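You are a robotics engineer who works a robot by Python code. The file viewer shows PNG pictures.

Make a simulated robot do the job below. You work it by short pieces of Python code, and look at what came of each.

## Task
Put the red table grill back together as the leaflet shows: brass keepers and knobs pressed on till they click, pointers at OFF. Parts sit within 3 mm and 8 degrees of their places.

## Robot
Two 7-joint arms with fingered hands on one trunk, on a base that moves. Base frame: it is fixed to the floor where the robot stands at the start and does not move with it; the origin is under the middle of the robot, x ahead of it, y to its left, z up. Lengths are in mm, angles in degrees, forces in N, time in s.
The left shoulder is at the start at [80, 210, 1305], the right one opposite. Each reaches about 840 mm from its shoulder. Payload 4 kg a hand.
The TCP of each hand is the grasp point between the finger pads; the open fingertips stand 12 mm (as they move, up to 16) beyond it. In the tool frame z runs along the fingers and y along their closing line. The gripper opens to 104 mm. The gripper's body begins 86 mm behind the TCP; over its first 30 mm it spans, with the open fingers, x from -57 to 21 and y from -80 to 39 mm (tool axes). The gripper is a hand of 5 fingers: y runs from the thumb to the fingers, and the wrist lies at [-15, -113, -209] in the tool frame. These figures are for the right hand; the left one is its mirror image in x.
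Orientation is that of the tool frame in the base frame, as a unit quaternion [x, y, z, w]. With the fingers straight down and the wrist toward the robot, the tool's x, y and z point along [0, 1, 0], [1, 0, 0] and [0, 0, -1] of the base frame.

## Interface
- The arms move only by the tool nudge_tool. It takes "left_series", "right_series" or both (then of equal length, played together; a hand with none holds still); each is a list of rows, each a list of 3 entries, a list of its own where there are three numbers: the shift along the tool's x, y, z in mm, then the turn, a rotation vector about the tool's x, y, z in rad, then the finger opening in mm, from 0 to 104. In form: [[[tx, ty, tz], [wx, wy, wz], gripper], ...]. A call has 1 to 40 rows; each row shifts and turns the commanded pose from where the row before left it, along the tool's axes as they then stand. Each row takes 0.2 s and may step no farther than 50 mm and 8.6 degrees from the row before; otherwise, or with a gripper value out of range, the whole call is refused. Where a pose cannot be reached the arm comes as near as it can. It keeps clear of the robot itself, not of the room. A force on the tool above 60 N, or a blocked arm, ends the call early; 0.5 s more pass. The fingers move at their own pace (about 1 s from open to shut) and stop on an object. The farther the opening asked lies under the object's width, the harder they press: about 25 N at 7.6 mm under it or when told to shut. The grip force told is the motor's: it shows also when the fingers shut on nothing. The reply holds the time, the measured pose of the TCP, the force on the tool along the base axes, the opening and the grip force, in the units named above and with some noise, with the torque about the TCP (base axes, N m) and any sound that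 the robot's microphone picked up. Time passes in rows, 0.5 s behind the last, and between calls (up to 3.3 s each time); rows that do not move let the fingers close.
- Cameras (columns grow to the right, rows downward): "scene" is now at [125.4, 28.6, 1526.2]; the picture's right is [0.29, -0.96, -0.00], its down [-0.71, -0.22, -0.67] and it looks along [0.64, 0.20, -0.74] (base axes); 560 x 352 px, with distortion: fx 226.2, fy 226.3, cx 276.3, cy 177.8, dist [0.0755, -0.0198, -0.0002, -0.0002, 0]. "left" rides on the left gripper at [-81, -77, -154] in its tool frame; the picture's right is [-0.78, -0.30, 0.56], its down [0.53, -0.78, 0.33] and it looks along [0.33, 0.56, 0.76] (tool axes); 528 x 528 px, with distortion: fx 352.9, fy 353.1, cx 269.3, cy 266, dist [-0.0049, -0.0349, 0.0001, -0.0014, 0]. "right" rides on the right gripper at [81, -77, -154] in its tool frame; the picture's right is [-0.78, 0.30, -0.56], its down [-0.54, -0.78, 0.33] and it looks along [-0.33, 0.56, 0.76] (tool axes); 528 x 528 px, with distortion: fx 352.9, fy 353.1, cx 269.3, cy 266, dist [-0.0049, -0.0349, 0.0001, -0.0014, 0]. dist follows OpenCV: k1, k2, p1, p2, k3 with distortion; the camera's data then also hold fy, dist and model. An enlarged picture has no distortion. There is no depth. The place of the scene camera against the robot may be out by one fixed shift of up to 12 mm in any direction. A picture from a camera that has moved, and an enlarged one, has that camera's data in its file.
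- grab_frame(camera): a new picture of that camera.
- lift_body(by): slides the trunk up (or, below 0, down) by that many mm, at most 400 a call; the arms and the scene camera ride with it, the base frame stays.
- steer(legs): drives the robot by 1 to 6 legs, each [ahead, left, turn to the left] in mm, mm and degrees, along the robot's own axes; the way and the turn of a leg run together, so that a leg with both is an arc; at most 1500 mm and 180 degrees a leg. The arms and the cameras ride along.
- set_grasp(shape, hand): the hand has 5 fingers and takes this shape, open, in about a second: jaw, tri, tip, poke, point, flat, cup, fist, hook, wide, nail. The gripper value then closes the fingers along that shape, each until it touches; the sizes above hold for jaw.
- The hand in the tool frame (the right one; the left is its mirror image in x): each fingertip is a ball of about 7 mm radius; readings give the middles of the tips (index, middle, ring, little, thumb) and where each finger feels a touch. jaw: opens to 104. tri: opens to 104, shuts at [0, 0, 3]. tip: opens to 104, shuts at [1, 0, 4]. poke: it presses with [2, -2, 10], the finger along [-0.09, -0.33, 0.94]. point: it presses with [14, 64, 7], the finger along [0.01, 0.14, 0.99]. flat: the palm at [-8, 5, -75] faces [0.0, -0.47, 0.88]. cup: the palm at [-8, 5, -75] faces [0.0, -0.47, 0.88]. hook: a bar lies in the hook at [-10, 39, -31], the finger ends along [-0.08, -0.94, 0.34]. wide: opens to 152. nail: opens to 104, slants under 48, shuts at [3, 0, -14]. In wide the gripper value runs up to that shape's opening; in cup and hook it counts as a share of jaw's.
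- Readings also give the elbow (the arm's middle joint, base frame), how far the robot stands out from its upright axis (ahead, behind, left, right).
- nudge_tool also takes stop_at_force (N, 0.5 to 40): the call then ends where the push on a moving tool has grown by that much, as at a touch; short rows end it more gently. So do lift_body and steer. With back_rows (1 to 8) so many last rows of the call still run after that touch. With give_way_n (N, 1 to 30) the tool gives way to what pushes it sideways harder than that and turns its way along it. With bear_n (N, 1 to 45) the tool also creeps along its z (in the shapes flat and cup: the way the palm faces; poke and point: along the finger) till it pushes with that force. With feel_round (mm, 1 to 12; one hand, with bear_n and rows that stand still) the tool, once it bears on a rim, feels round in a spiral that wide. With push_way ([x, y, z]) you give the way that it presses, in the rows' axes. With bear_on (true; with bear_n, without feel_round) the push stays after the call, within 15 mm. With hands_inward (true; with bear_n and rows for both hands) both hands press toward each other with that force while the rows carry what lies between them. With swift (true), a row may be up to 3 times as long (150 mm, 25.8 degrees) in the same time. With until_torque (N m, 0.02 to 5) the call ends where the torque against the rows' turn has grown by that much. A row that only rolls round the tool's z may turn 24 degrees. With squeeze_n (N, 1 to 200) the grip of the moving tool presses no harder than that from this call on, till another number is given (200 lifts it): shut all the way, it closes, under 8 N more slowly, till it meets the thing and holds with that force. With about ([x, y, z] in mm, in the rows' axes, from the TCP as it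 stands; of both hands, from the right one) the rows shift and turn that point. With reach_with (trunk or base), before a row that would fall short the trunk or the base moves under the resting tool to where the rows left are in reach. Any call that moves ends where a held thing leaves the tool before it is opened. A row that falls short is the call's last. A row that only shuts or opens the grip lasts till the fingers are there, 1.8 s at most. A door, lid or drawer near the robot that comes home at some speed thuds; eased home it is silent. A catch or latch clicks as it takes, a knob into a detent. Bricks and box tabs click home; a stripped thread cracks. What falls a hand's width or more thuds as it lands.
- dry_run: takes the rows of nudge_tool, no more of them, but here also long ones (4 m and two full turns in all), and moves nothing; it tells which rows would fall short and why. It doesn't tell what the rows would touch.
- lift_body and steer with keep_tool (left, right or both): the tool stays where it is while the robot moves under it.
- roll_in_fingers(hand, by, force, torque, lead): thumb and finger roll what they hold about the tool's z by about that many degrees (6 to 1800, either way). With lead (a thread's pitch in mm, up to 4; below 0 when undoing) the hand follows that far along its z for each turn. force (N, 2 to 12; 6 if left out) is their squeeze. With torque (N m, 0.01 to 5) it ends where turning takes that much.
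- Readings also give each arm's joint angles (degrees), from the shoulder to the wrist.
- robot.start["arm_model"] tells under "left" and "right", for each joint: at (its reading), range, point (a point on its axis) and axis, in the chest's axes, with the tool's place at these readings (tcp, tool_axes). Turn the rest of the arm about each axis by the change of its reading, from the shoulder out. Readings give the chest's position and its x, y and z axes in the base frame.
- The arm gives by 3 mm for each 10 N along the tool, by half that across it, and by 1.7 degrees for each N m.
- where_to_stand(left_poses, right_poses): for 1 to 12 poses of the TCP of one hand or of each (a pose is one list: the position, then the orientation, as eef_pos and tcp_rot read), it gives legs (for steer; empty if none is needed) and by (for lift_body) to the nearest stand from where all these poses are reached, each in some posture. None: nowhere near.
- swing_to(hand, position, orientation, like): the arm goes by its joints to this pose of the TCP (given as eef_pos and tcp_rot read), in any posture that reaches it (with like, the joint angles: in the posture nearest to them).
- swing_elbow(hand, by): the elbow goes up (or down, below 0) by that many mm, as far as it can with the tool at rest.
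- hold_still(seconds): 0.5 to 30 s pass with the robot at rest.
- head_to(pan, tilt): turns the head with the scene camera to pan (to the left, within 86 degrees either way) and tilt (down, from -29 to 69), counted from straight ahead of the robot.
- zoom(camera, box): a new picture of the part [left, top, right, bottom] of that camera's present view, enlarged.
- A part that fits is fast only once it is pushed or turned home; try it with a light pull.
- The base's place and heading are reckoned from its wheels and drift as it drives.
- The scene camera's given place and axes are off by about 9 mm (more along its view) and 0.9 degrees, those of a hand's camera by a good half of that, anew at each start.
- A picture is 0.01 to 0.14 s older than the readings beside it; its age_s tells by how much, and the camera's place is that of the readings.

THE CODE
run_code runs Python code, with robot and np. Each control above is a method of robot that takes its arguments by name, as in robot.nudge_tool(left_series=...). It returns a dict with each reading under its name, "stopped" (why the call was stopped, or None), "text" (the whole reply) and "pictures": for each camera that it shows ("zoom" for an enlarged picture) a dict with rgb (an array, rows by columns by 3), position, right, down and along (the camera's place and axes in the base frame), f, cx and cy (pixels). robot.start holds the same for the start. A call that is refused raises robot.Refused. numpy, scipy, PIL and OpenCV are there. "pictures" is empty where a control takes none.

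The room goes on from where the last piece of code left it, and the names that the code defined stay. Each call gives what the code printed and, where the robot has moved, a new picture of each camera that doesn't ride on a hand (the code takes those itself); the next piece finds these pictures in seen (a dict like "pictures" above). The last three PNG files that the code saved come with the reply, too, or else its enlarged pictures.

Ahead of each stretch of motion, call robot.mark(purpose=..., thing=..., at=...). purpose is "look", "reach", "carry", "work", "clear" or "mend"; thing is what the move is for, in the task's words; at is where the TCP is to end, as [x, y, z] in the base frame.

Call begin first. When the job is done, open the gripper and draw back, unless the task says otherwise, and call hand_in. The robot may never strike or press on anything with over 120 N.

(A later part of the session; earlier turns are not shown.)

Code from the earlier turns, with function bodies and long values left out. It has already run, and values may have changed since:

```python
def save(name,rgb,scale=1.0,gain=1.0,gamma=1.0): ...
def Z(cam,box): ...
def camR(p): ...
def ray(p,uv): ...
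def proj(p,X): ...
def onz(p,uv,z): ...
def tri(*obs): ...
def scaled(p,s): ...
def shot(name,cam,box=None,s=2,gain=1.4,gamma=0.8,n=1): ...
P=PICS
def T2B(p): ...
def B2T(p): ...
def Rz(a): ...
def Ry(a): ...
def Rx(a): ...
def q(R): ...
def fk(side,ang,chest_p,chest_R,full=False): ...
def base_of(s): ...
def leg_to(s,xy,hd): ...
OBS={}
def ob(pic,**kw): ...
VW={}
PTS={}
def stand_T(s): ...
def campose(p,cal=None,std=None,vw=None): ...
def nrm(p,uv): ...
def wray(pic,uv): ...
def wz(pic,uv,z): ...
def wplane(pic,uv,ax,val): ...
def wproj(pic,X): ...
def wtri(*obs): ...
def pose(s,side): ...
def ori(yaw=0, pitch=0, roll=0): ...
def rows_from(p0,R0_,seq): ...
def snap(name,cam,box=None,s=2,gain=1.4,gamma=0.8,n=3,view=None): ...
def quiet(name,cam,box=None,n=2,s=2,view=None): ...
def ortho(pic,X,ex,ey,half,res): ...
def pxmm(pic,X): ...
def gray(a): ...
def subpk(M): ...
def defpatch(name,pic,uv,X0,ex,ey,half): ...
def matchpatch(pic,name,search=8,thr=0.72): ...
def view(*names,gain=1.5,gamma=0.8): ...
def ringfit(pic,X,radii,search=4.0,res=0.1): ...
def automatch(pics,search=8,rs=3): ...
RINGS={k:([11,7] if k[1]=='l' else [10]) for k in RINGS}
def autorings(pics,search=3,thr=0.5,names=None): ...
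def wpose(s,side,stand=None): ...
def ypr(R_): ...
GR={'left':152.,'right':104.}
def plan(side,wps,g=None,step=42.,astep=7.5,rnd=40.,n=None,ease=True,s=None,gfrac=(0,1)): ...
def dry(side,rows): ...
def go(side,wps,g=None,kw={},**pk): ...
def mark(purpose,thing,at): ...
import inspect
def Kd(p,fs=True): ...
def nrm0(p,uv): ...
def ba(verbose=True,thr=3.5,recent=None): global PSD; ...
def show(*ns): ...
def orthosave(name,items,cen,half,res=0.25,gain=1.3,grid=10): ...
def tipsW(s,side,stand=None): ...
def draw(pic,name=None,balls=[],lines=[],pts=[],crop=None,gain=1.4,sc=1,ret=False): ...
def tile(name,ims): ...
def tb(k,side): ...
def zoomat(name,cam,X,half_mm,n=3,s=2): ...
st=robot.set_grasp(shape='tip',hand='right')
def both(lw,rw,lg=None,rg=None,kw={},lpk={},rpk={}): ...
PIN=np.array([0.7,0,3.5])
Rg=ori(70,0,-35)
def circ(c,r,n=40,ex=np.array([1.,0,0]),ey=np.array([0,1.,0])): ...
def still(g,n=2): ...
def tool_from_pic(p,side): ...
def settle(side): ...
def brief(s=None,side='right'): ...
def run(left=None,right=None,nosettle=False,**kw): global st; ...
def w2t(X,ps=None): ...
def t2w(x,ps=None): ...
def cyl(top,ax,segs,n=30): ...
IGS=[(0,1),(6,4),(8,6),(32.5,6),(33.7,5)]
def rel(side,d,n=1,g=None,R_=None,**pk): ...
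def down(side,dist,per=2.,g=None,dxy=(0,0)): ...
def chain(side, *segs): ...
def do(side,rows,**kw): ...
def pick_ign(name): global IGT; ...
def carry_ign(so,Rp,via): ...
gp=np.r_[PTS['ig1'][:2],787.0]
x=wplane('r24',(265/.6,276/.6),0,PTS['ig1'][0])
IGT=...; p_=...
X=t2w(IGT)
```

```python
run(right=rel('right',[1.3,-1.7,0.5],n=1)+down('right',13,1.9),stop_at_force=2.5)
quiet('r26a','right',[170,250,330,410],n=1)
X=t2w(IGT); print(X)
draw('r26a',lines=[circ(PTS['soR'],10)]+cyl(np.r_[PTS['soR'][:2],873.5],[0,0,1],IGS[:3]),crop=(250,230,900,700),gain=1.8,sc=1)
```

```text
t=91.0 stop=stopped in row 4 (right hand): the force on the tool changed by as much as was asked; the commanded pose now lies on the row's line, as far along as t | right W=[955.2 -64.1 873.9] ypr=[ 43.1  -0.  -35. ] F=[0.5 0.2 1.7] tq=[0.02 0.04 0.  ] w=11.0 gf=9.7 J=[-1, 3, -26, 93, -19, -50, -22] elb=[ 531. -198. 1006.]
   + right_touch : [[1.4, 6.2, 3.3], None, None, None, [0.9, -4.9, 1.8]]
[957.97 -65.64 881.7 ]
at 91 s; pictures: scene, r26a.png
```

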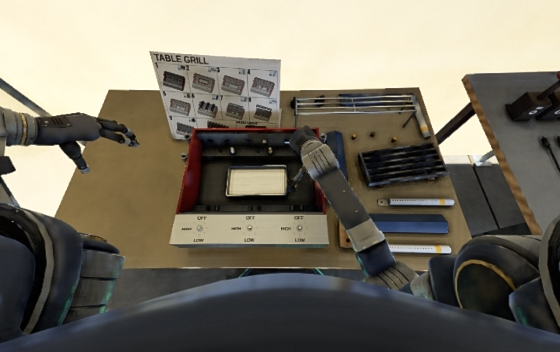

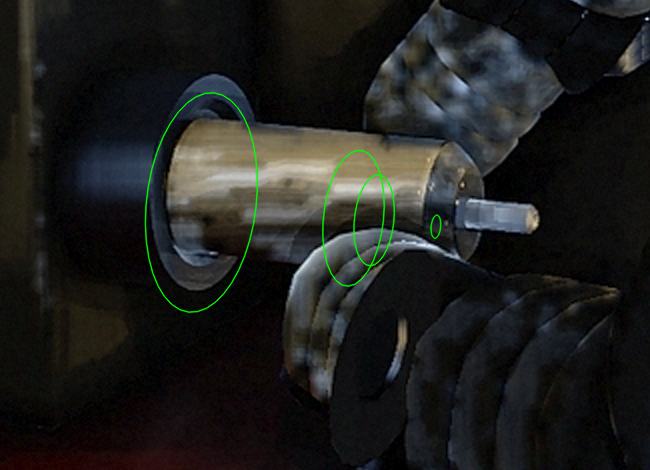

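```python
zoomat('a','scene',(957,-66,865),30); zoomat('b','left',(957,-66,865),45); zoomat('c','right',(957,-66,855),16)
ln=[circ(PTS['soR'],10)]+cyl(np.r_[PTS['soR'][:2],881.7],[0,0,1],IGS)
tile('t1',[draw('a',lines=ln,gain=2,sc=.8,crop=(260,0,860,700),ret=True),draw('b',lines=ln,gain=2,sc=.53,ret=True),draw('c',gain=2,sc=.53,ret=True)])
```

```text
at 91 s; pictures: t1.png
```

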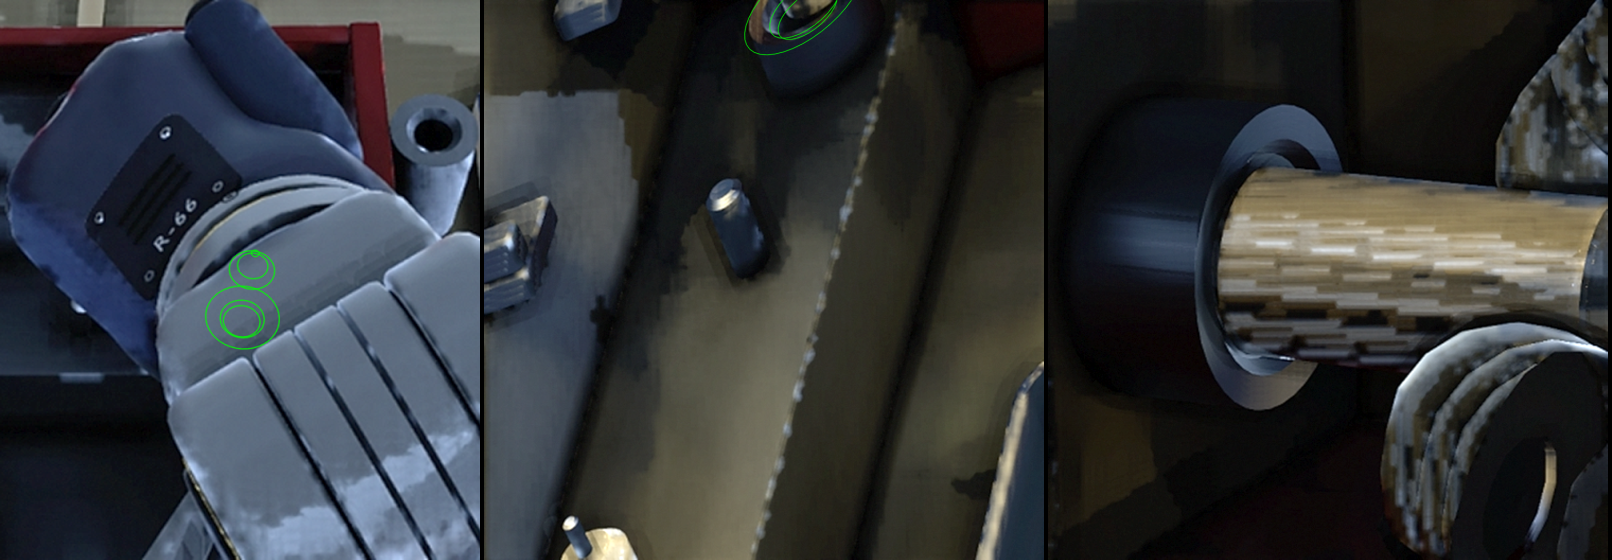

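```python
run(right=rel('right',[1.4,-0.3,2.0],n=1)+down('right',14,2.0),stop_at_force=3.5)
quiet('r26a','right',[170,250,330,410],n=1)
X=t2w(IGT); print(X)
draw('r26a',lines=[circ(PTS['soR'],10)]+cyl(np.r_[PTS['soR'][:2],873.5],[0,0,1],IGS[:3]),crop=(250,230,900,700),gain=1.8,sc=1)
```

```text
t=93.4 stop=stopped in row 8 (right hand): the force on the tool changed by as much as was asked; the commanded pose now lies on the row's line, as far along as t | right W=[956.4 -66.1 863.4] ypr=[ 42.9   0.1 -34.8] F=[ 0.2 -0.2  2.6] tq=[ 0.01 -0.    0.  ] w=11.2 gf=10.1 J=[-1, 3, -25, 91, -19, -48, -22] elb=[ 531. -197. 1003.]
   + right_touch : [[0.9, 6.2, 3.3], None, None, None, [1.0, -6.5, 2.4]]
[959.14 -67.65 871.19]
at 93 s; pictures: scene, r26a.png
```

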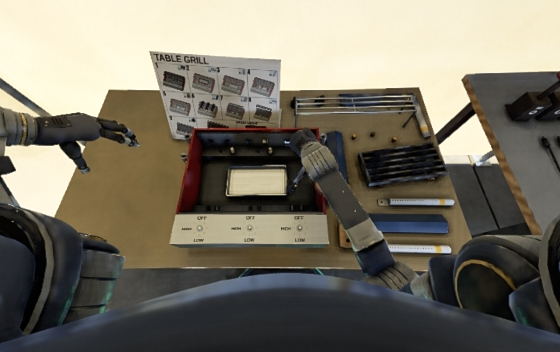

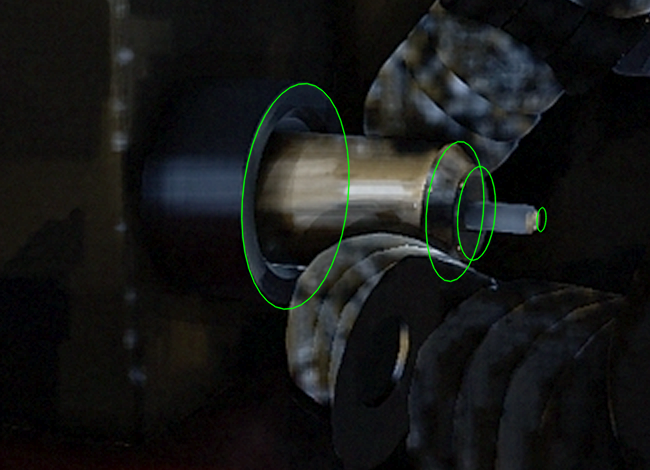

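```python
p_,R_=wpose(st,'right')
mark('clear','third igniter (step 3)',(880,-90,985))
do('right',chain('right',('still',19,2),([p_-R_[:,2]*25,p_-R_[:,2]*50+[0,0,10],((890,-60,985),ori(35,0,-22))],dict(step=30))),squeeze_n=200)
quiet('r27','right',None,n=1); quiet('s27','scene',[180,120,330,225]); 
orthosave('o1',[('s13d',771)],(730,-400),(110,170),res=0.33,gain=1.3)
view('r27',gain=2)
```

```text
t=96.3 stop= | right W=[890.4 -60.7 984.3] ypr=[ 35.   -0.1 -22.4] F=[-0.   0.2  0. ] tq=[ 0.01  0.01 -0.02] w=22.4 gf=0.1 J=[-3, 7, -25, 117, -11, -83, -16] elb=[ 553. -193. 1006.]
o1: tile 1031 px wide; u=730+(333-row)*0.33, v=-400+(515-col)*0.33
at 96 s; pictures: scene, o1.png, r27.png
```

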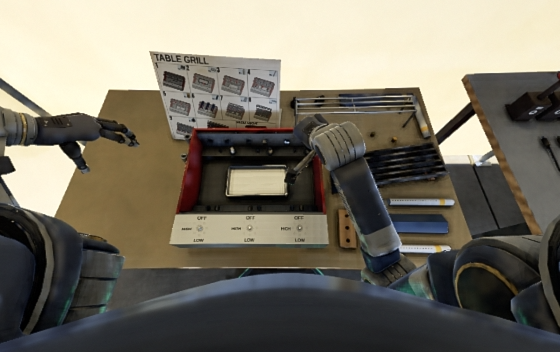

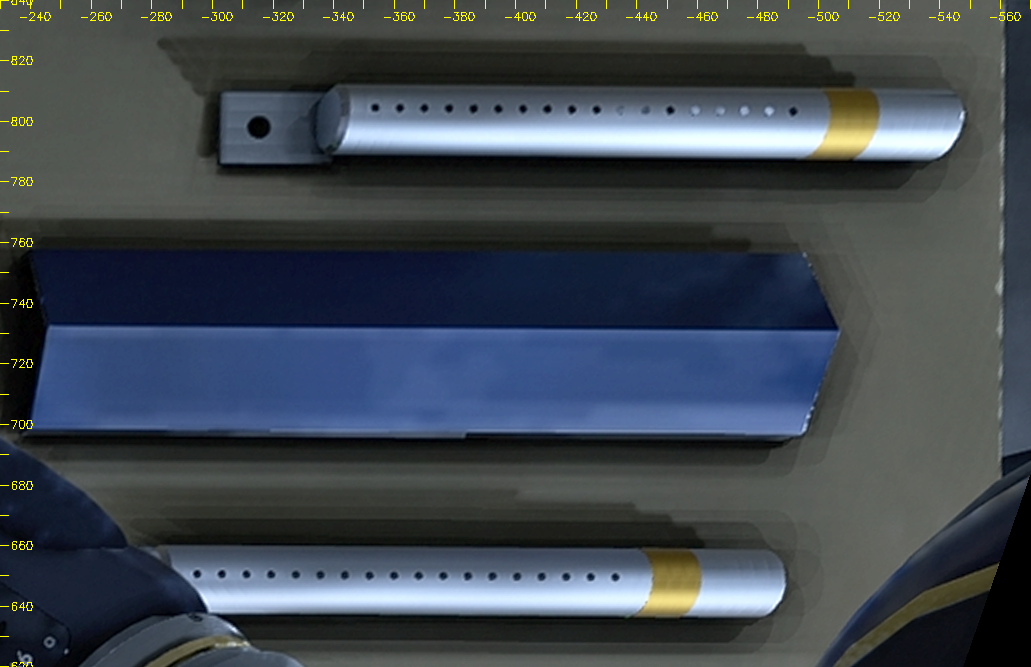

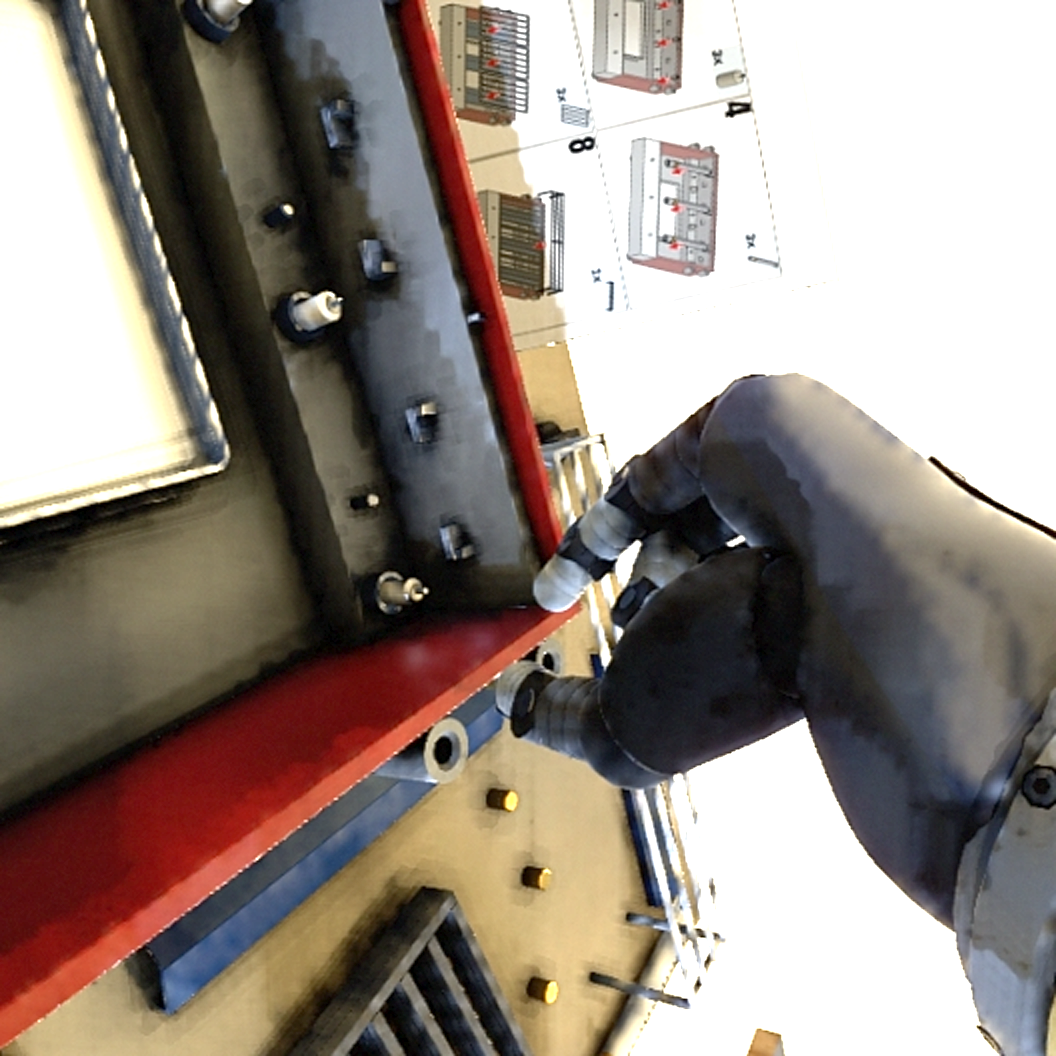

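```python
Rb=ori(-0.3)
for v in (237,107,-22):
  for yaw in (-90,90):
    seq=[((648,-375,880),Rb),((648,-375,773),Rb),((700,-375,900),Rb),((800,-250,1000),ori(yaw/2)),((848,v,990),ori(yaw)),((848,v,852),ori(yaw))]
    p0,Rr0=wpose(st,'right')
    print(v,yaw,dry('right',rows_from(p0,Rr0,[(a,b_,50) for a,b_ in seq]))[:420])
```

```text
237 -90 right hand would fall short: row 5, 6 (row 5: joint 4 at its end (1 is at the shoulder); short by 23.0 mm and 2.0 degrees; no clear posture reaches the last pose from here; it does with the base 71.0 mm ahead and 71.0 to the left and the trunk moved by -150.0; it does with the tool turned by [29.0, 9.0, 0.0] degrees about the base axes; with reach_with the robot looks for a place from which the rows are in reach)
237 90 every row is in reach
107 -90 every row is in reach
107 90 every row is in reach
-22 -90 every row is in reach
-22 90 every row is in reach
at 96 s; pictures: scene
```

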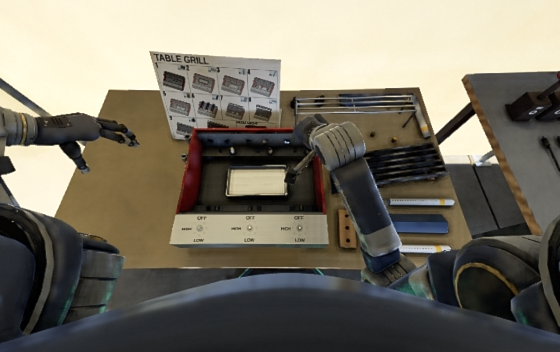

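```python
g1=np.array([648.3,-261.3-108,773.0])
mark('reach','first burner (step 4)',g1)
st=robot.set_grasp(shape='jaw',hand='right'); GR['right']=104; settle('right')
go('right',[((790,-260,975),ori(15,0,-8)),((665,-365,880),Rb),(g1+[0,0,35],Rb)],g=44,gfrac=(0,.6))
print(np.array(st['right_fingertips']))
quiet('r28','right',None,n=1); view('r28',gain=1.2)
orthosave('o1',[('r28',763)],(650,-330),(40,100),res=0.2,gain=1.2)
```

```text
t=100.7 stop= | right W=[ 647.1 -370.2  810.8] ypr=[-0.3 -0.  -0.2] F=[-0.6 -0.7 -0.6] tq=[0.   0.   0.02] w=44.4 gf=0.0 J=[41, -22, 33, 102, 48, -75, -80] elb=[ 444.  -94. 1034.]
[[  6.3  29.5   4.5]
 [-10.7  28.3   4.5]
 [-26.7  30.6  -0.3]
 [-41.9  30.8 -12. ]
 [  0.1 -30.    3.4]]
o1: tile 1001 px wide; u=650+(200-row)*0.2, v=-330+(500-col)*0.2
at 101 s; pictures: scene, r28.png, o1.png
```

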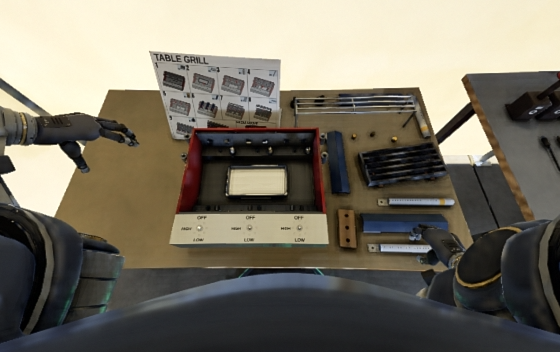

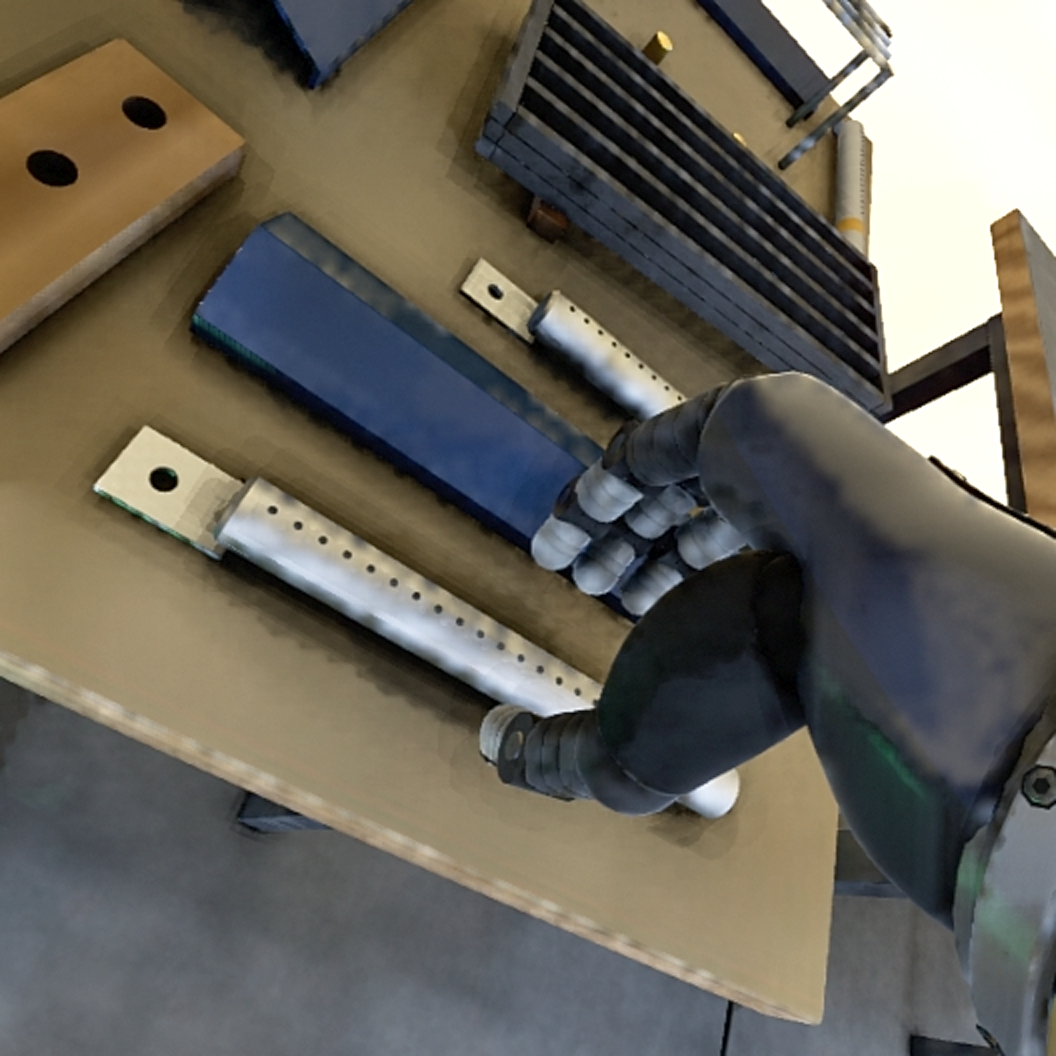

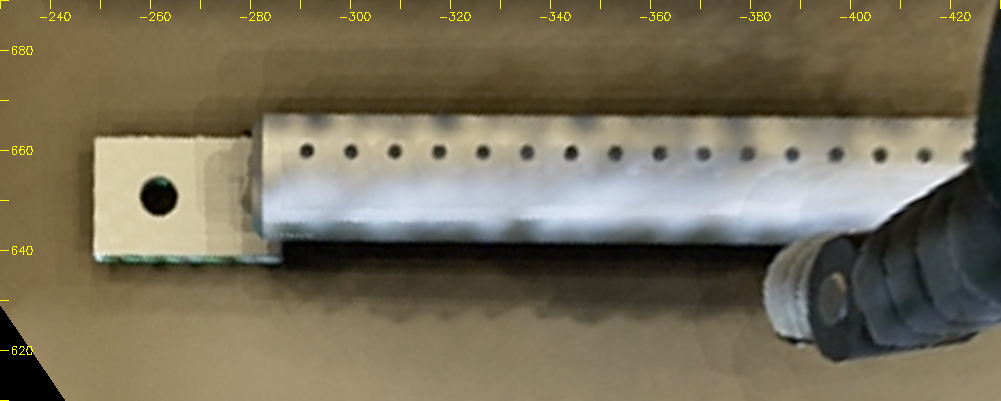

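```python
src=inspect.getsource(ba) if False else None
ob('r28',b1h=(163,479),b1c=(146,426),b1d=(95,488),b2h=(495,291),b2c=(481,258),t1rL=(262,226),k1=(664,39))
ob('r27',piM=(286,210),piR=(373,500),k1=(510,800),k2=(544,878),k3=(550,991),gBR=(580,607))
automatch(['r27','r25','r23','r19'],5); autorings(['r27'],3,.45,['slRF'])
for k in [k for k in OBS if k[1].startswith('ig') and k[0] in('r20','r24')]: OBS.pop(k)
RINGS={k:v for k,v in RINGS.items() if k[1]=='l'}
import types
co=ba.__code__; 
ba=types.FunctionType(co.replace(co_consts=tuple((tuple(0.7 if x==0.4 else x for x in c) if isinstance(c,tuple) and c==(.4,.4,.4,.07,.07,.07) else c) for c in co.co_consts)),globals(),'ba',ba.__defaults__,ba.__closure__)
print([c for c in ba.__code__.co_consts if isinstance(c,tuple) and len(c)==6])
ba(); show('b1h','b2h','piL','piM','piR','k1','k2','k3'); print(VW[P['r28']['view']])
```

```text
[(6, 6, 20, 0.7, 0.7, 0.7), (3.5, 3.5, 10, 0.45, 0.45, 0.45), (0.7, 0.7, 0.7, 0.07, 0.07, 0.07)]
rms 3.83 n 459
  out r28 k1 [-84.56 -77.94]
scene [ -2.57   3.24 -23.22  -0.94  -1.16   0.28] +- [3.88 3.01 3.85 0.07 0.07 0.06] f% -0.01 0.25
left [ 0.56  1.44 11.65  0.16 -0.56  0.19] +- [0.69 0.73 1.15 0.08 0.06 0.06] f% -0.05 0.24
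right [ -1.9    5.32 -14.43  -0.34  -0.09   0.43] +- [0.6  0.5  0.84 0.06 0.07 0.05] f% 0.31 0.17
shift [-1.61  1.74 -1.25] stands {0: array([-0.42, -6.01, -0.44]), 2: array([-0.18, -0.52, -0.08])}
b1h [ 649.45 -261.56  762.94] +- [0.75 0.72 0.39]
b2h [ 801.2  -319.23  763.01] +- [0.81 0.75 0.48]
piL [961.09 237.23 853.23] +- [0.79 0.79 0.72]
piM [960.51 107.32 853.16] +- [0.68 0.7  0.66]
piR [959.92 -22.33 853.25] +- [0.69 0.68 0.65]
k1 [1068.08 -261.02  777.08] +- [0.98 0.86 0.73]
k2 [1079.18 -334.84  777.05] +- [1.06 0.94 0.75]
k3 [1051.95 -410.2   777.01] +- [1.22 1.03 0.79]
[-0.49  0.11 -0.53  0.   -0.02 -0.01]
at 101 s; pictures: none, as the robot has not moved
```

```python
def holefit(pic,X,search=6):
    m=ringfit(pic,np.array(X,float),[3.75],search,0.1); return np.array(X)+m[2],m[1]
def pick_burner(g,Rr,hole):
    rows=plan('right',[(g+[0,0,5],Rr)],n=3,g=40)
    run(right=rows,nosettle=True)
    run(right=plan('right',[(g,Rr)],n=2),stop_at_force=3,nosettle=True)
    run(right=still(0,2),squeeze_n=20)
    print(np.array(st['right_fingertips']))
    quiet('rb','right',None,n=1); zoomat('rb1','right',hole,30,n=1)
    h,sc=holefit('rb1',hole); print('hole',h,sc,'in hand',w2t(h)); return h
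g1=np.array([649.5,-369.5,773.6])
h=pick_burner(g1,Rb,PTS['b1h'])
orthosave('o1',[('rb',763)],(650,-330),(40,100),res=0.2,gain=1.2)
```

```text
t=101.7 stop= | right W=[ 650.4 -368.1  778.4] ypr=[-0.1 -0.1 -0.1] F=[ 0.2  0.4 -1.1] tq=[-0.03 -0.01 -0.02] w=40.5 gf=0.0 J=[41, -21, 31, 96, 49, -70, -84] elb=[ 446.  -98. 1029.]
t=103.2 stop= | right W=[ 647.6 -369.5  772.6] ypr=[-0.3 -0.  -0.2] F=[-1.1 -1.1  0.6] tq=[-0.01  0.    0.02] w=40.8 gf=0.0 J=[41, -21, 32, 94, 49, -69, -85] elb=[ 448. -100. 1030.]
   + right_touch : [[10.0, 29.4, 11.8], None, None, None, None]
t=104.1 stop= | right W=[ 649.  -369.3  772.6] ypr=[-0.5 -0.1 -0.2] F=[0.2 0.1 0.3] tq=[0.01 0.03 0.06] w=21.2 gf=0.1 J=[41, -21, 32, 94, 49, -69, -84] elb=[ 448. -100. 1030.]
   + right_touch : [None, [-11.7, 10.5, 3.0], None, None, [3.6, -20.9, 11.4]]
[[  6.4  17.    3.6]
 [-11.7  16.2   4. ]
 [-26.7  16.2   0.1]
 [-42.6  20.4 -11.6]
 [  1.  -20.5   2.3]]
hole [ 648.79 -261.06  762.94] 0.9891631603240967 in hand [108.29  -1.07   9.3 ]
o1: tile 1001 px wide; u=650+(200-row)*0.2, v=-330+(500-col)*0.2
at 104 s; pictures: scene, o1.png
```

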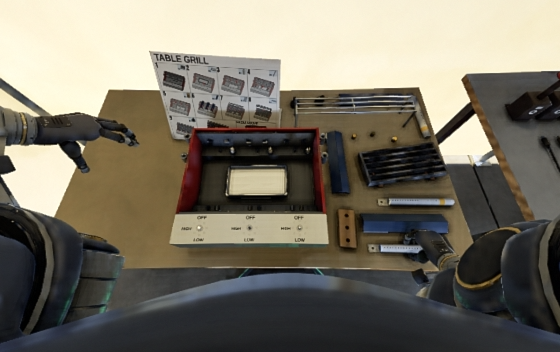

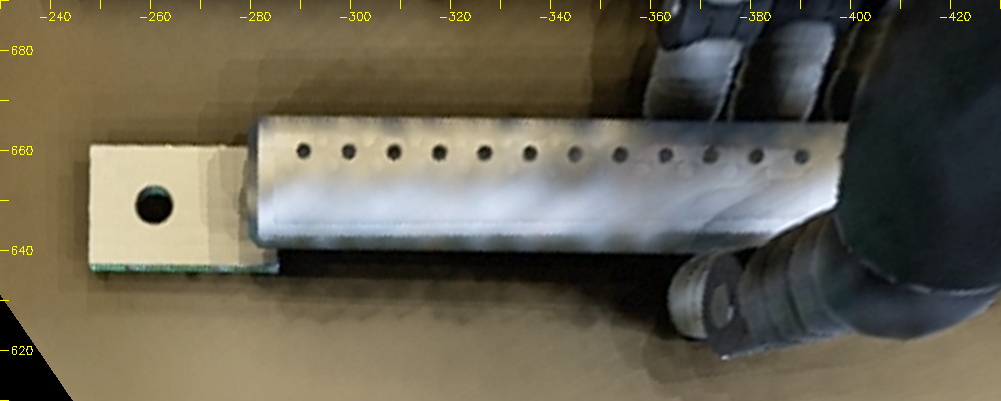

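```python
run(right=[[[0,0,-1],[0,0,0],0]]+still(0,2),squeeze_n=20)
print(np.array(st['right_fingertips']))
zoomat('rb1','right',h,30,n=1); h,sc=holefit('rb1',h); print(h,sc,w2t(h))
```

```text
t=105.1 stop= | right W=[ 649.6 -368.1  772.7] ypr=[-0.3  0.3  0.3] F=[ 0.1 -0.1  0.4] tq=[-0.03  0.02 -0.01] w=15.0 gf=19.6 J=[41, -20, 32, 94, 49, -70, -85] elb=[ 446. -100. 1028.]
   + right_touch : [[6.1, 12.1, 2.7], [-11.7, 10.4, 3.1], [-27.0, 8.4, 1.4], None, [0.9, -10.1, 1.7]]
[[  5.9  16.4   4. ]
 [-11.7  14.    3.8]
 [-27.8  12.6   0.2]
 [-43.4  11.9 -12.2]
 [  2.4 -14.9   3.2]]
[ 654.79 -260.56  762.94] -1 [107.56   4.49  10.33]
at 105 s; pictures: scene, 433_zoom.png
```

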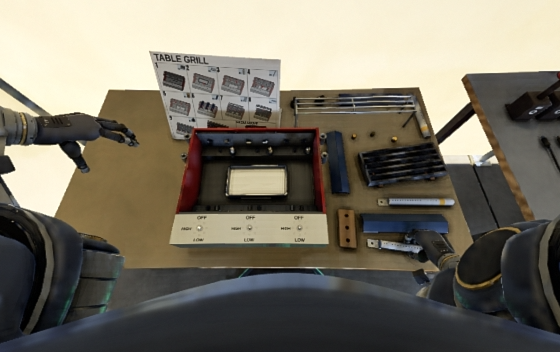

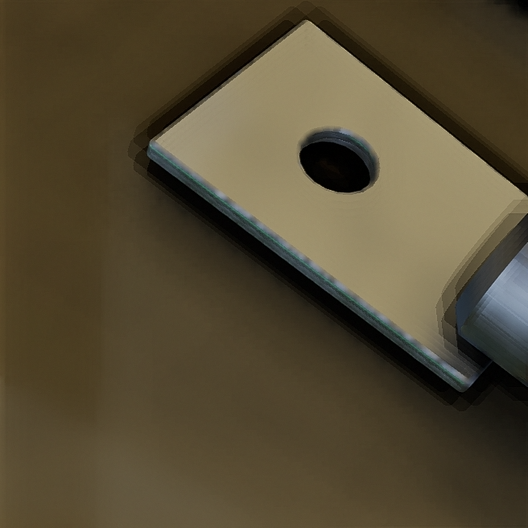

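```python
quiet('rb','right',None,n=1)
h,sc=holefit('rb1',h+[6,0,0],10); print(h,sc,w2t(h))
print([ringfit('rb1',np.r_[h[:2],z],[3.75],3)[1] for z in (763,)], [wz('rb1',uv,763) for uv in [(2*307,2*20),(2*150,2*146),(2*466,2*385)]])
orthosave('o1',[('rb',763)],(650,-360),(45,130),res=0.25,gain=1.2)
```

```text
[ 664.05 -259.77  762.94] 0.9445720911026001 [108.39  13.74  10.38]
[0.9704645872116089] [array([ 677.26, -248.52,  763.  ]), array([ 653.77, -245.39,  763.  ]), array([ 648.79, -283.08,  763.  ])]
o1: tile 1041 px wide; u=650+(180-row)*0.25, v=-360+(520-col)*0.25
at 105 s; pictures: o1.png
```

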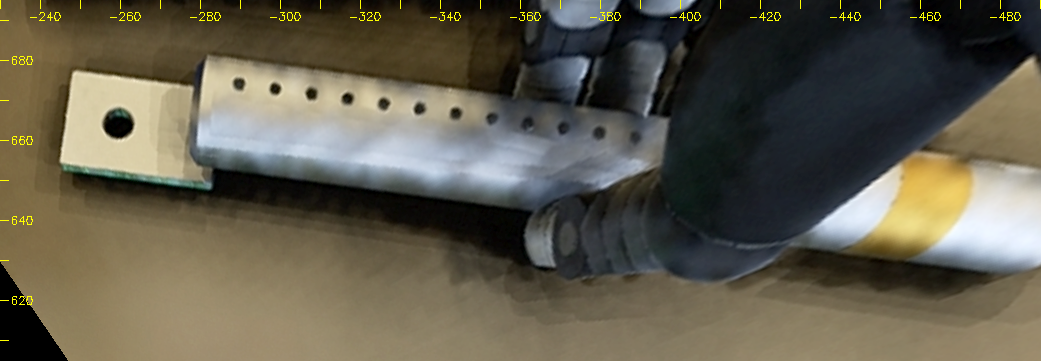

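```python
HT=w2t(h); BA_=7.4
def carry_burner(pin,via,dz=22):
    Rp=ori(-90.3+BA_); p_,R_=wpose(st,'right')
    tgt=np.r_[PTS[pin][:2],840.3+dz]-Rp@HT
    mark('carry','burner (step 4)',tgt-[0,0,dz])
    rows=chain('right',([p_+[0,0,30]],dict(n=3,ease=False)),(via+[(tgt+[0,0,110],Rp),(tgt,Rp)],dict(step=40,astep=7)))
    print(len(rows)); do('right',rows); return Rp
Rp=carry_burner('piM',[((680,-365,880),Rb),((790,-300,985),ori(-25)),((845,-60,995),ori(-65))])
quiet('r29','right',None,n=1); quiet('s29','scene',[200,130,310,225]); view('r29','s29',gain=1.6)
```

```text
24
t=112.4 stop= | right W=[852.3 104.3 873.9] ypr=[-83.1   0.   -0.2] F=[ 0.3 -0.1 -0.2] tq=[ 0.02 -0.01  0.01] w=14.4 gf=20.4 J=[-76, 55, 66, 43, -82, -98, 120] elb=[ 575.   49. 1126.]
   + right_touch : [[6.1, 10.4, 3.4], [-10.7, 9.2, 3.7], [-27.9, 8.3, 1.0], None, [-0.8, -11.5, 1.6]]
at 112 s; pictures: scene, r29.png, s29.png
```

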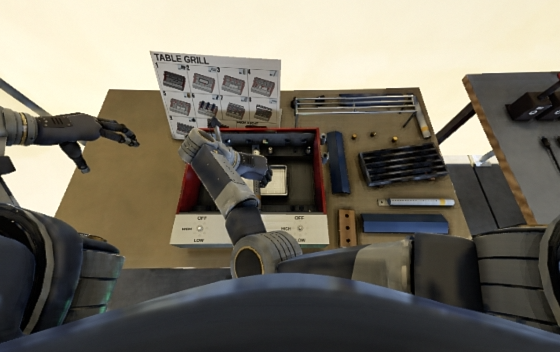

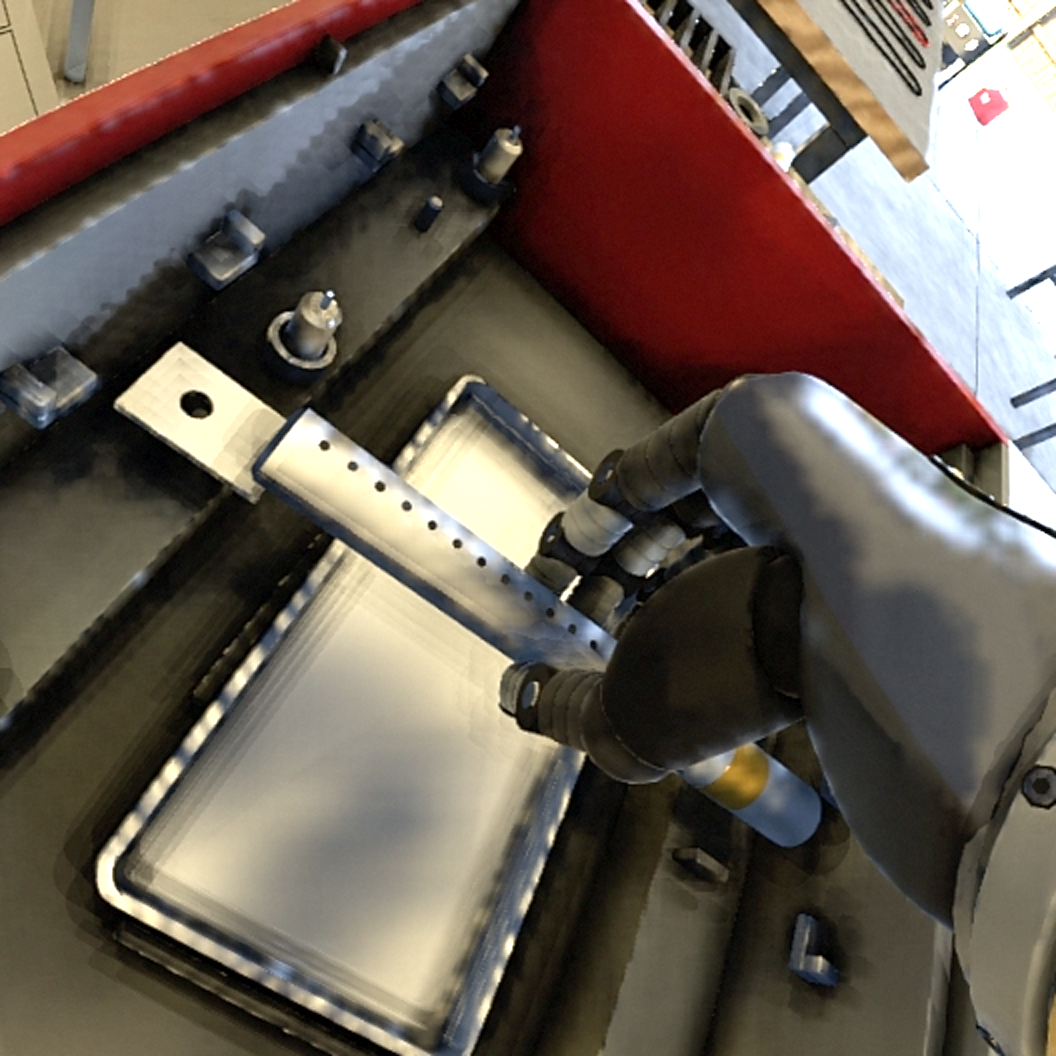

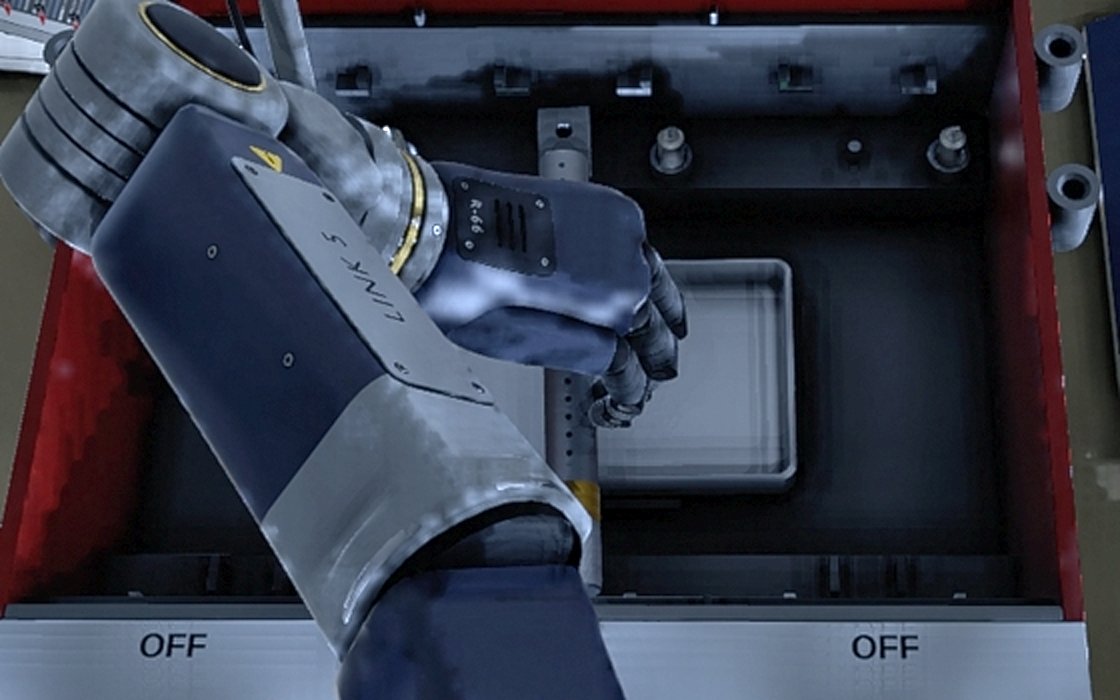

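```python
zoomat('r29a','right',(960,100,858),40,n=1); zoomat('r29b','right',(755,110,855),45,n=1); zoomat('s29a','scene',(960,80,858),50,n=2)
ob('r29',piR=(436,201)); automatch(['s29'],3); autorings(['s29'],2)
for k in ('r29a','s29a'):
    m=ringfit(k,PTS['soM'],[10],3); print(k,m[1],m[2])
    if m[1]>0.45: OBS[(k,'soM')]=m[0]
ba(False)
hw=t2w(HT); print('pred',hw)
ms=[(k,ringfit(k,hw,[3.75],8)) for k in ('r29a','s29a')]; print([(m[1],m[2]) for k,m in ms])
hw,e=wtri(*[(k,m[0]) for k,m in ms]); print(hw,e,w2t(hw),PTS['piM'])
orthosave('o1',[('r29',873),('s29',873),('r29',850)],(850,107),(135,45),res=0.3,gain=1.8)
```

```text
r29a 0.7092888355255127 [-0.51 -1.39  0.  ]
s29a 0.597206711769104 [ 0.04 -0.14  0.  ]
rms 0.54 n 465
pred [961.52 103.74 863.13]
[(0.979165256023407, array([-0.23,  6.87,  0.  ])), (-1, array([ 1.1,  8. , -0. ]))]
[961.06 111.58 865.22] [0.2, 0.2] [108.87   5.9    8.3 ] [960.24 107.14 853.22]
o1: tile 301 px wide; u=850+(450-row)*0.3, v=107+(150-col)*0.3
at 112 s; pictures: o1.png
```

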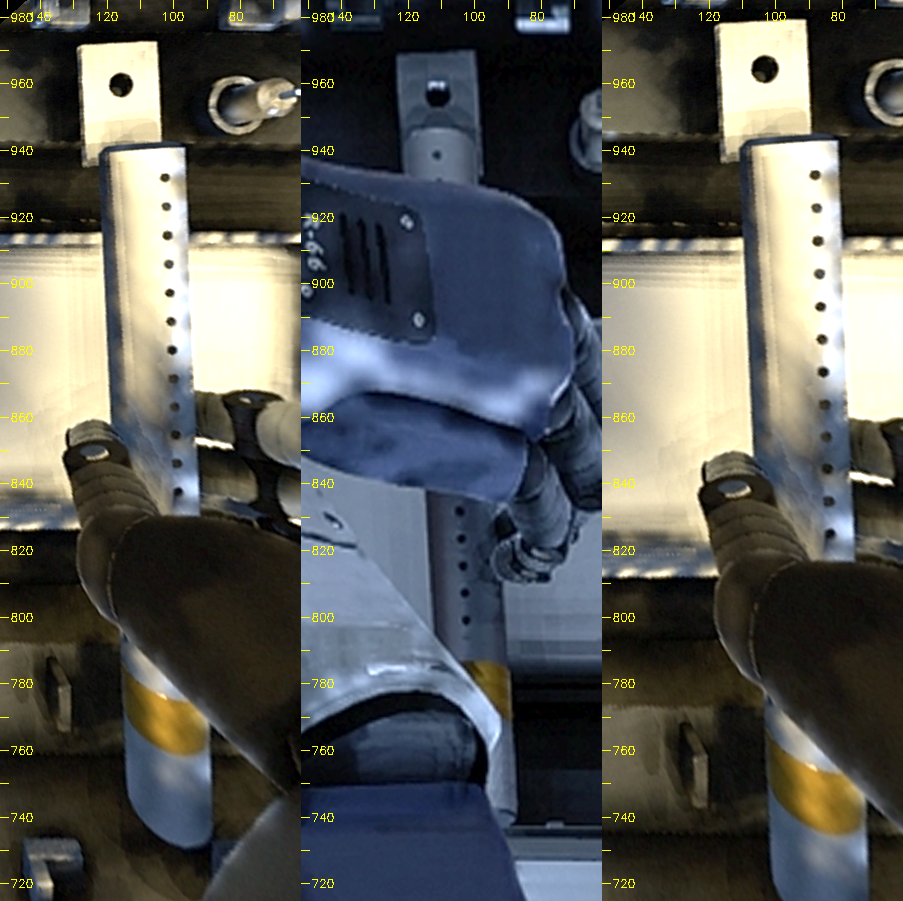

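```python
def align(hw,dyaw,target,droll=0,n=3,side='right'):
    p_,R_=wpose(st,side); D=Rz(dyaw)@Ry(droll); return plan(side,[(np.array(target)+D@(p_-hw),D@R_)],n=n)
HT=w2t(hw)
run(right=align(hw,-3.4,np.r_[PTS['piM'][:2],857.0],droll=1.0))
def look_tab(pin,nm):
    hw=t2w(HT); zoomat(nm+'a','right',hw,28,n=1); zoomat(nm+'s','scene',hw,35,n=2); quiet(nm+'w','scene',[190,130,330,225],n=1); quiet(nm,'right',None,n=1)
    ms=[(k,ringfit(k,hw,[3.75],4)) for k in (nm+'a',nm+'s')]; print('pred',hw,[(round(m[1],2),m[2]) for k,m in ms])
    h2,e=wtri(*[(k,m[0]) for k,m in ms]); print('tri',h2,e,'pin',PTS[pin])
    pn=PTS[pin]; ln=[circ(pn,2.5),circ(np.r_[pn[:2],h2[2]],3.75)]
    tile('t1',[draw(nm+'a',lines=ln,sc=.55,gain=1.5,ret=True),draw(nm+'s',lines=ln,crop=(310,100,810,600),gain=2,ret=True)])
    orthosave('o1',[(nm,hw[2]+9),(nm+'w',hw[2]+9)],(850,pn[1]),(135,35),res=0.4,gain=1.8)
    return h2
h2=look_tab('piM','r30')
```

```text
t=113.2 stop= | right W=[851.3 107.  865. ] ypr=[-86.5   0.2  -1.4] F=[ 0.6 -0.7 -1.8] tq=[-0.02  0.02  0.01] w=14.4 gf=20.1 J=[-72, 57, 66, 38, -81, -99, 125] elb=[ 589.   49. 1131.]
   + right_touch : [[5.7, 10.1, 3.2], [-10.5, 8.8, 2.6], [-27.9, 7.5, 1.5], None, [-0.8, -11.5, 2.2]]
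pred [960.13 107.65 854.14] [(0.96, array([-0.32, -0.45,  0.  ])), (0.97, array([ 1.55, -0.79,  0.  ]))]
tri [960.3  107.13 855.08] [0.8, 0.8] pin [960.24 107.14 853.22]
o1: tile 175 px wide; u=850+(337-row)*0.4, v=107.13755237556288+(87-col)*0.4
at 113 s; pictures: scene, t1.png, o1.png
```

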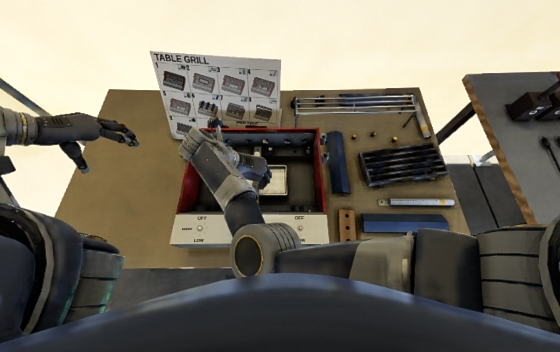

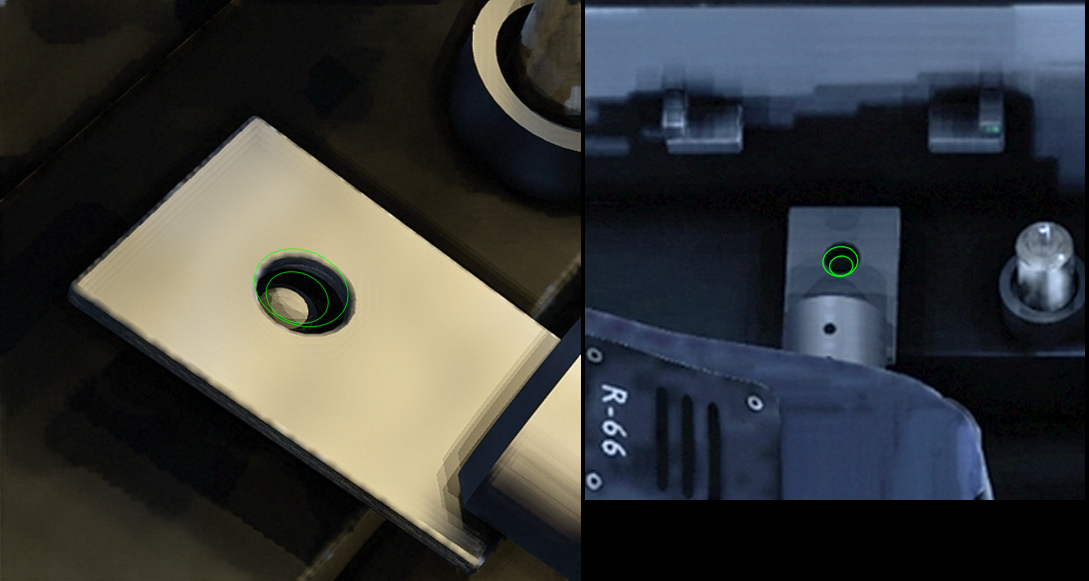

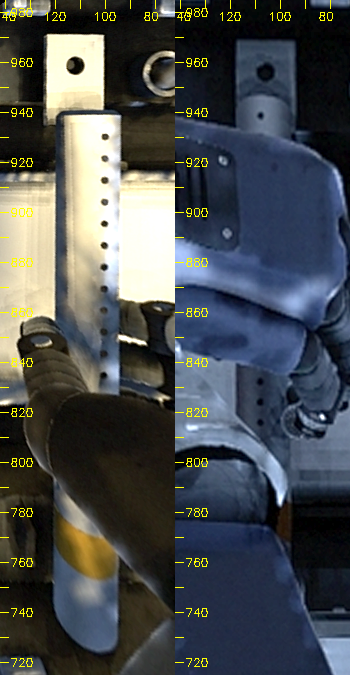

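```python
run(right=down('right',20,2.5,dxy=(0.3,0.4)),stop_at_force=4)
hw=t2w(HT); print(hw)
zoomat('r31a','right',hw,28,n=1); quiet('r31','right',None,n=1)
tile('t1',[draw('r31a',lines=[circ(np.r_[PTS['piM'][:2],840.5],3.75)],sc=.5,gain=1.5,ret=True),draw('r31',crop=(560,660,1056,1056),gain=2,ret=True)])
```

```text
t=115.3 stop=stopped in row 8 (right hand): the force on the tool changed by as much as was asked; the commanded pose now lies on the row's line, as far along as t | right W=[853.5 107.8 851.9] ypr=[-86.5   0.2  -1.4] F=[-0.9 -1.  -0.1] tq=[-0.04  0.   -0.05] w=14.3 gf=19.6 J=[-70, 56, 66, 34, -81, -98, 127] elb=[ 594.   48. 1132.]
   + right_touch : [[5.7, 10.1, 3.2], [-11.2, 9.5, 1.9], [-27.0, 8.4, -0.1], None, [-0.8, -11.9, 1.6]]
[962.27 108.47 840.94]
at 115 s; pictures: scene, t1.png
```

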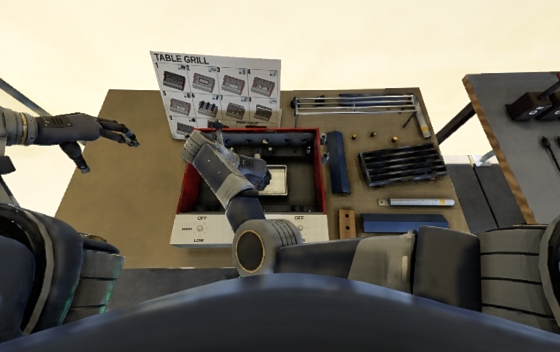

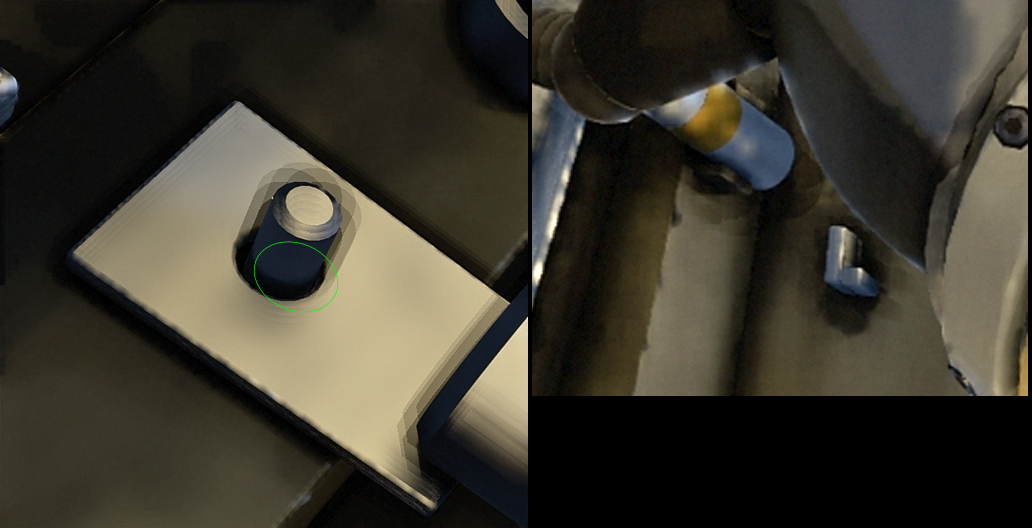

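```python
orthosave('o1',[('s13a',797)],(930,-420),(150,165),res=0.4,gain=2)
p_,R_=wpose(st,'right')
mark('clear','first burner (step 4)',p_+[0,0,100])
rows=chain('right',('still',38,2),([p_+[0,0,100]],dict(n=4,ease=False)))
do('right',rows,squeeze_n=200,nosettle=True)
g2=np.array([801.0,-427.2,774.6])
mark('reach','second burner (step 4)',g2)
go('right',[((845,-60,995),ori(-60)),((820,-300,975),ori(-15)),((803,-422,880),Rb),(g2+[0,0,32],Rb)],g=40)
quiet('r32','right',None,n=1); quiet('s32','scene',[190,130,330,225])
h,sc=holefit('r32',PTS['b2h']); print(h,sc)
tile('t1',[draw('r32',sc=.6,ret=True,gain=1.3),draw('s32',sc=.8,ret=True,gain=1.8)])
```

```text
o1: tile 825 px wide; u=930+(375-row)*0.4, v=-420+(412-col)*0.4
t=118.1 stop= | right W=[852.3 107.5 950.1] ypr=[-86.5   0.1  -1.3] F=[ 0.4 -0.3 -0.5] tq=[ 0.03 -0.02 -0.02] w=36.2 gf=0.1 J=[-77, 61, 63, 51, -84, -108, 114] elb=[ 573.   68. 1151.]
t=122.4 stop= | right W=[ 800.2 -428.3  806.1] ypr=[-0.6  0.  -0. ] F=[ 0.5 -0.   0.1] tq=[-0.    0.02  0.03] w=38.7 gf=0.1 J=[-67, -6, 120, 85, 37, -67, -61] elb=[ 508. -201. 1006.]
[ 800.53 -318.69  763.06] 0.9924447536468506
at 122 s; pictures: scene, o1.png, t1.png
```

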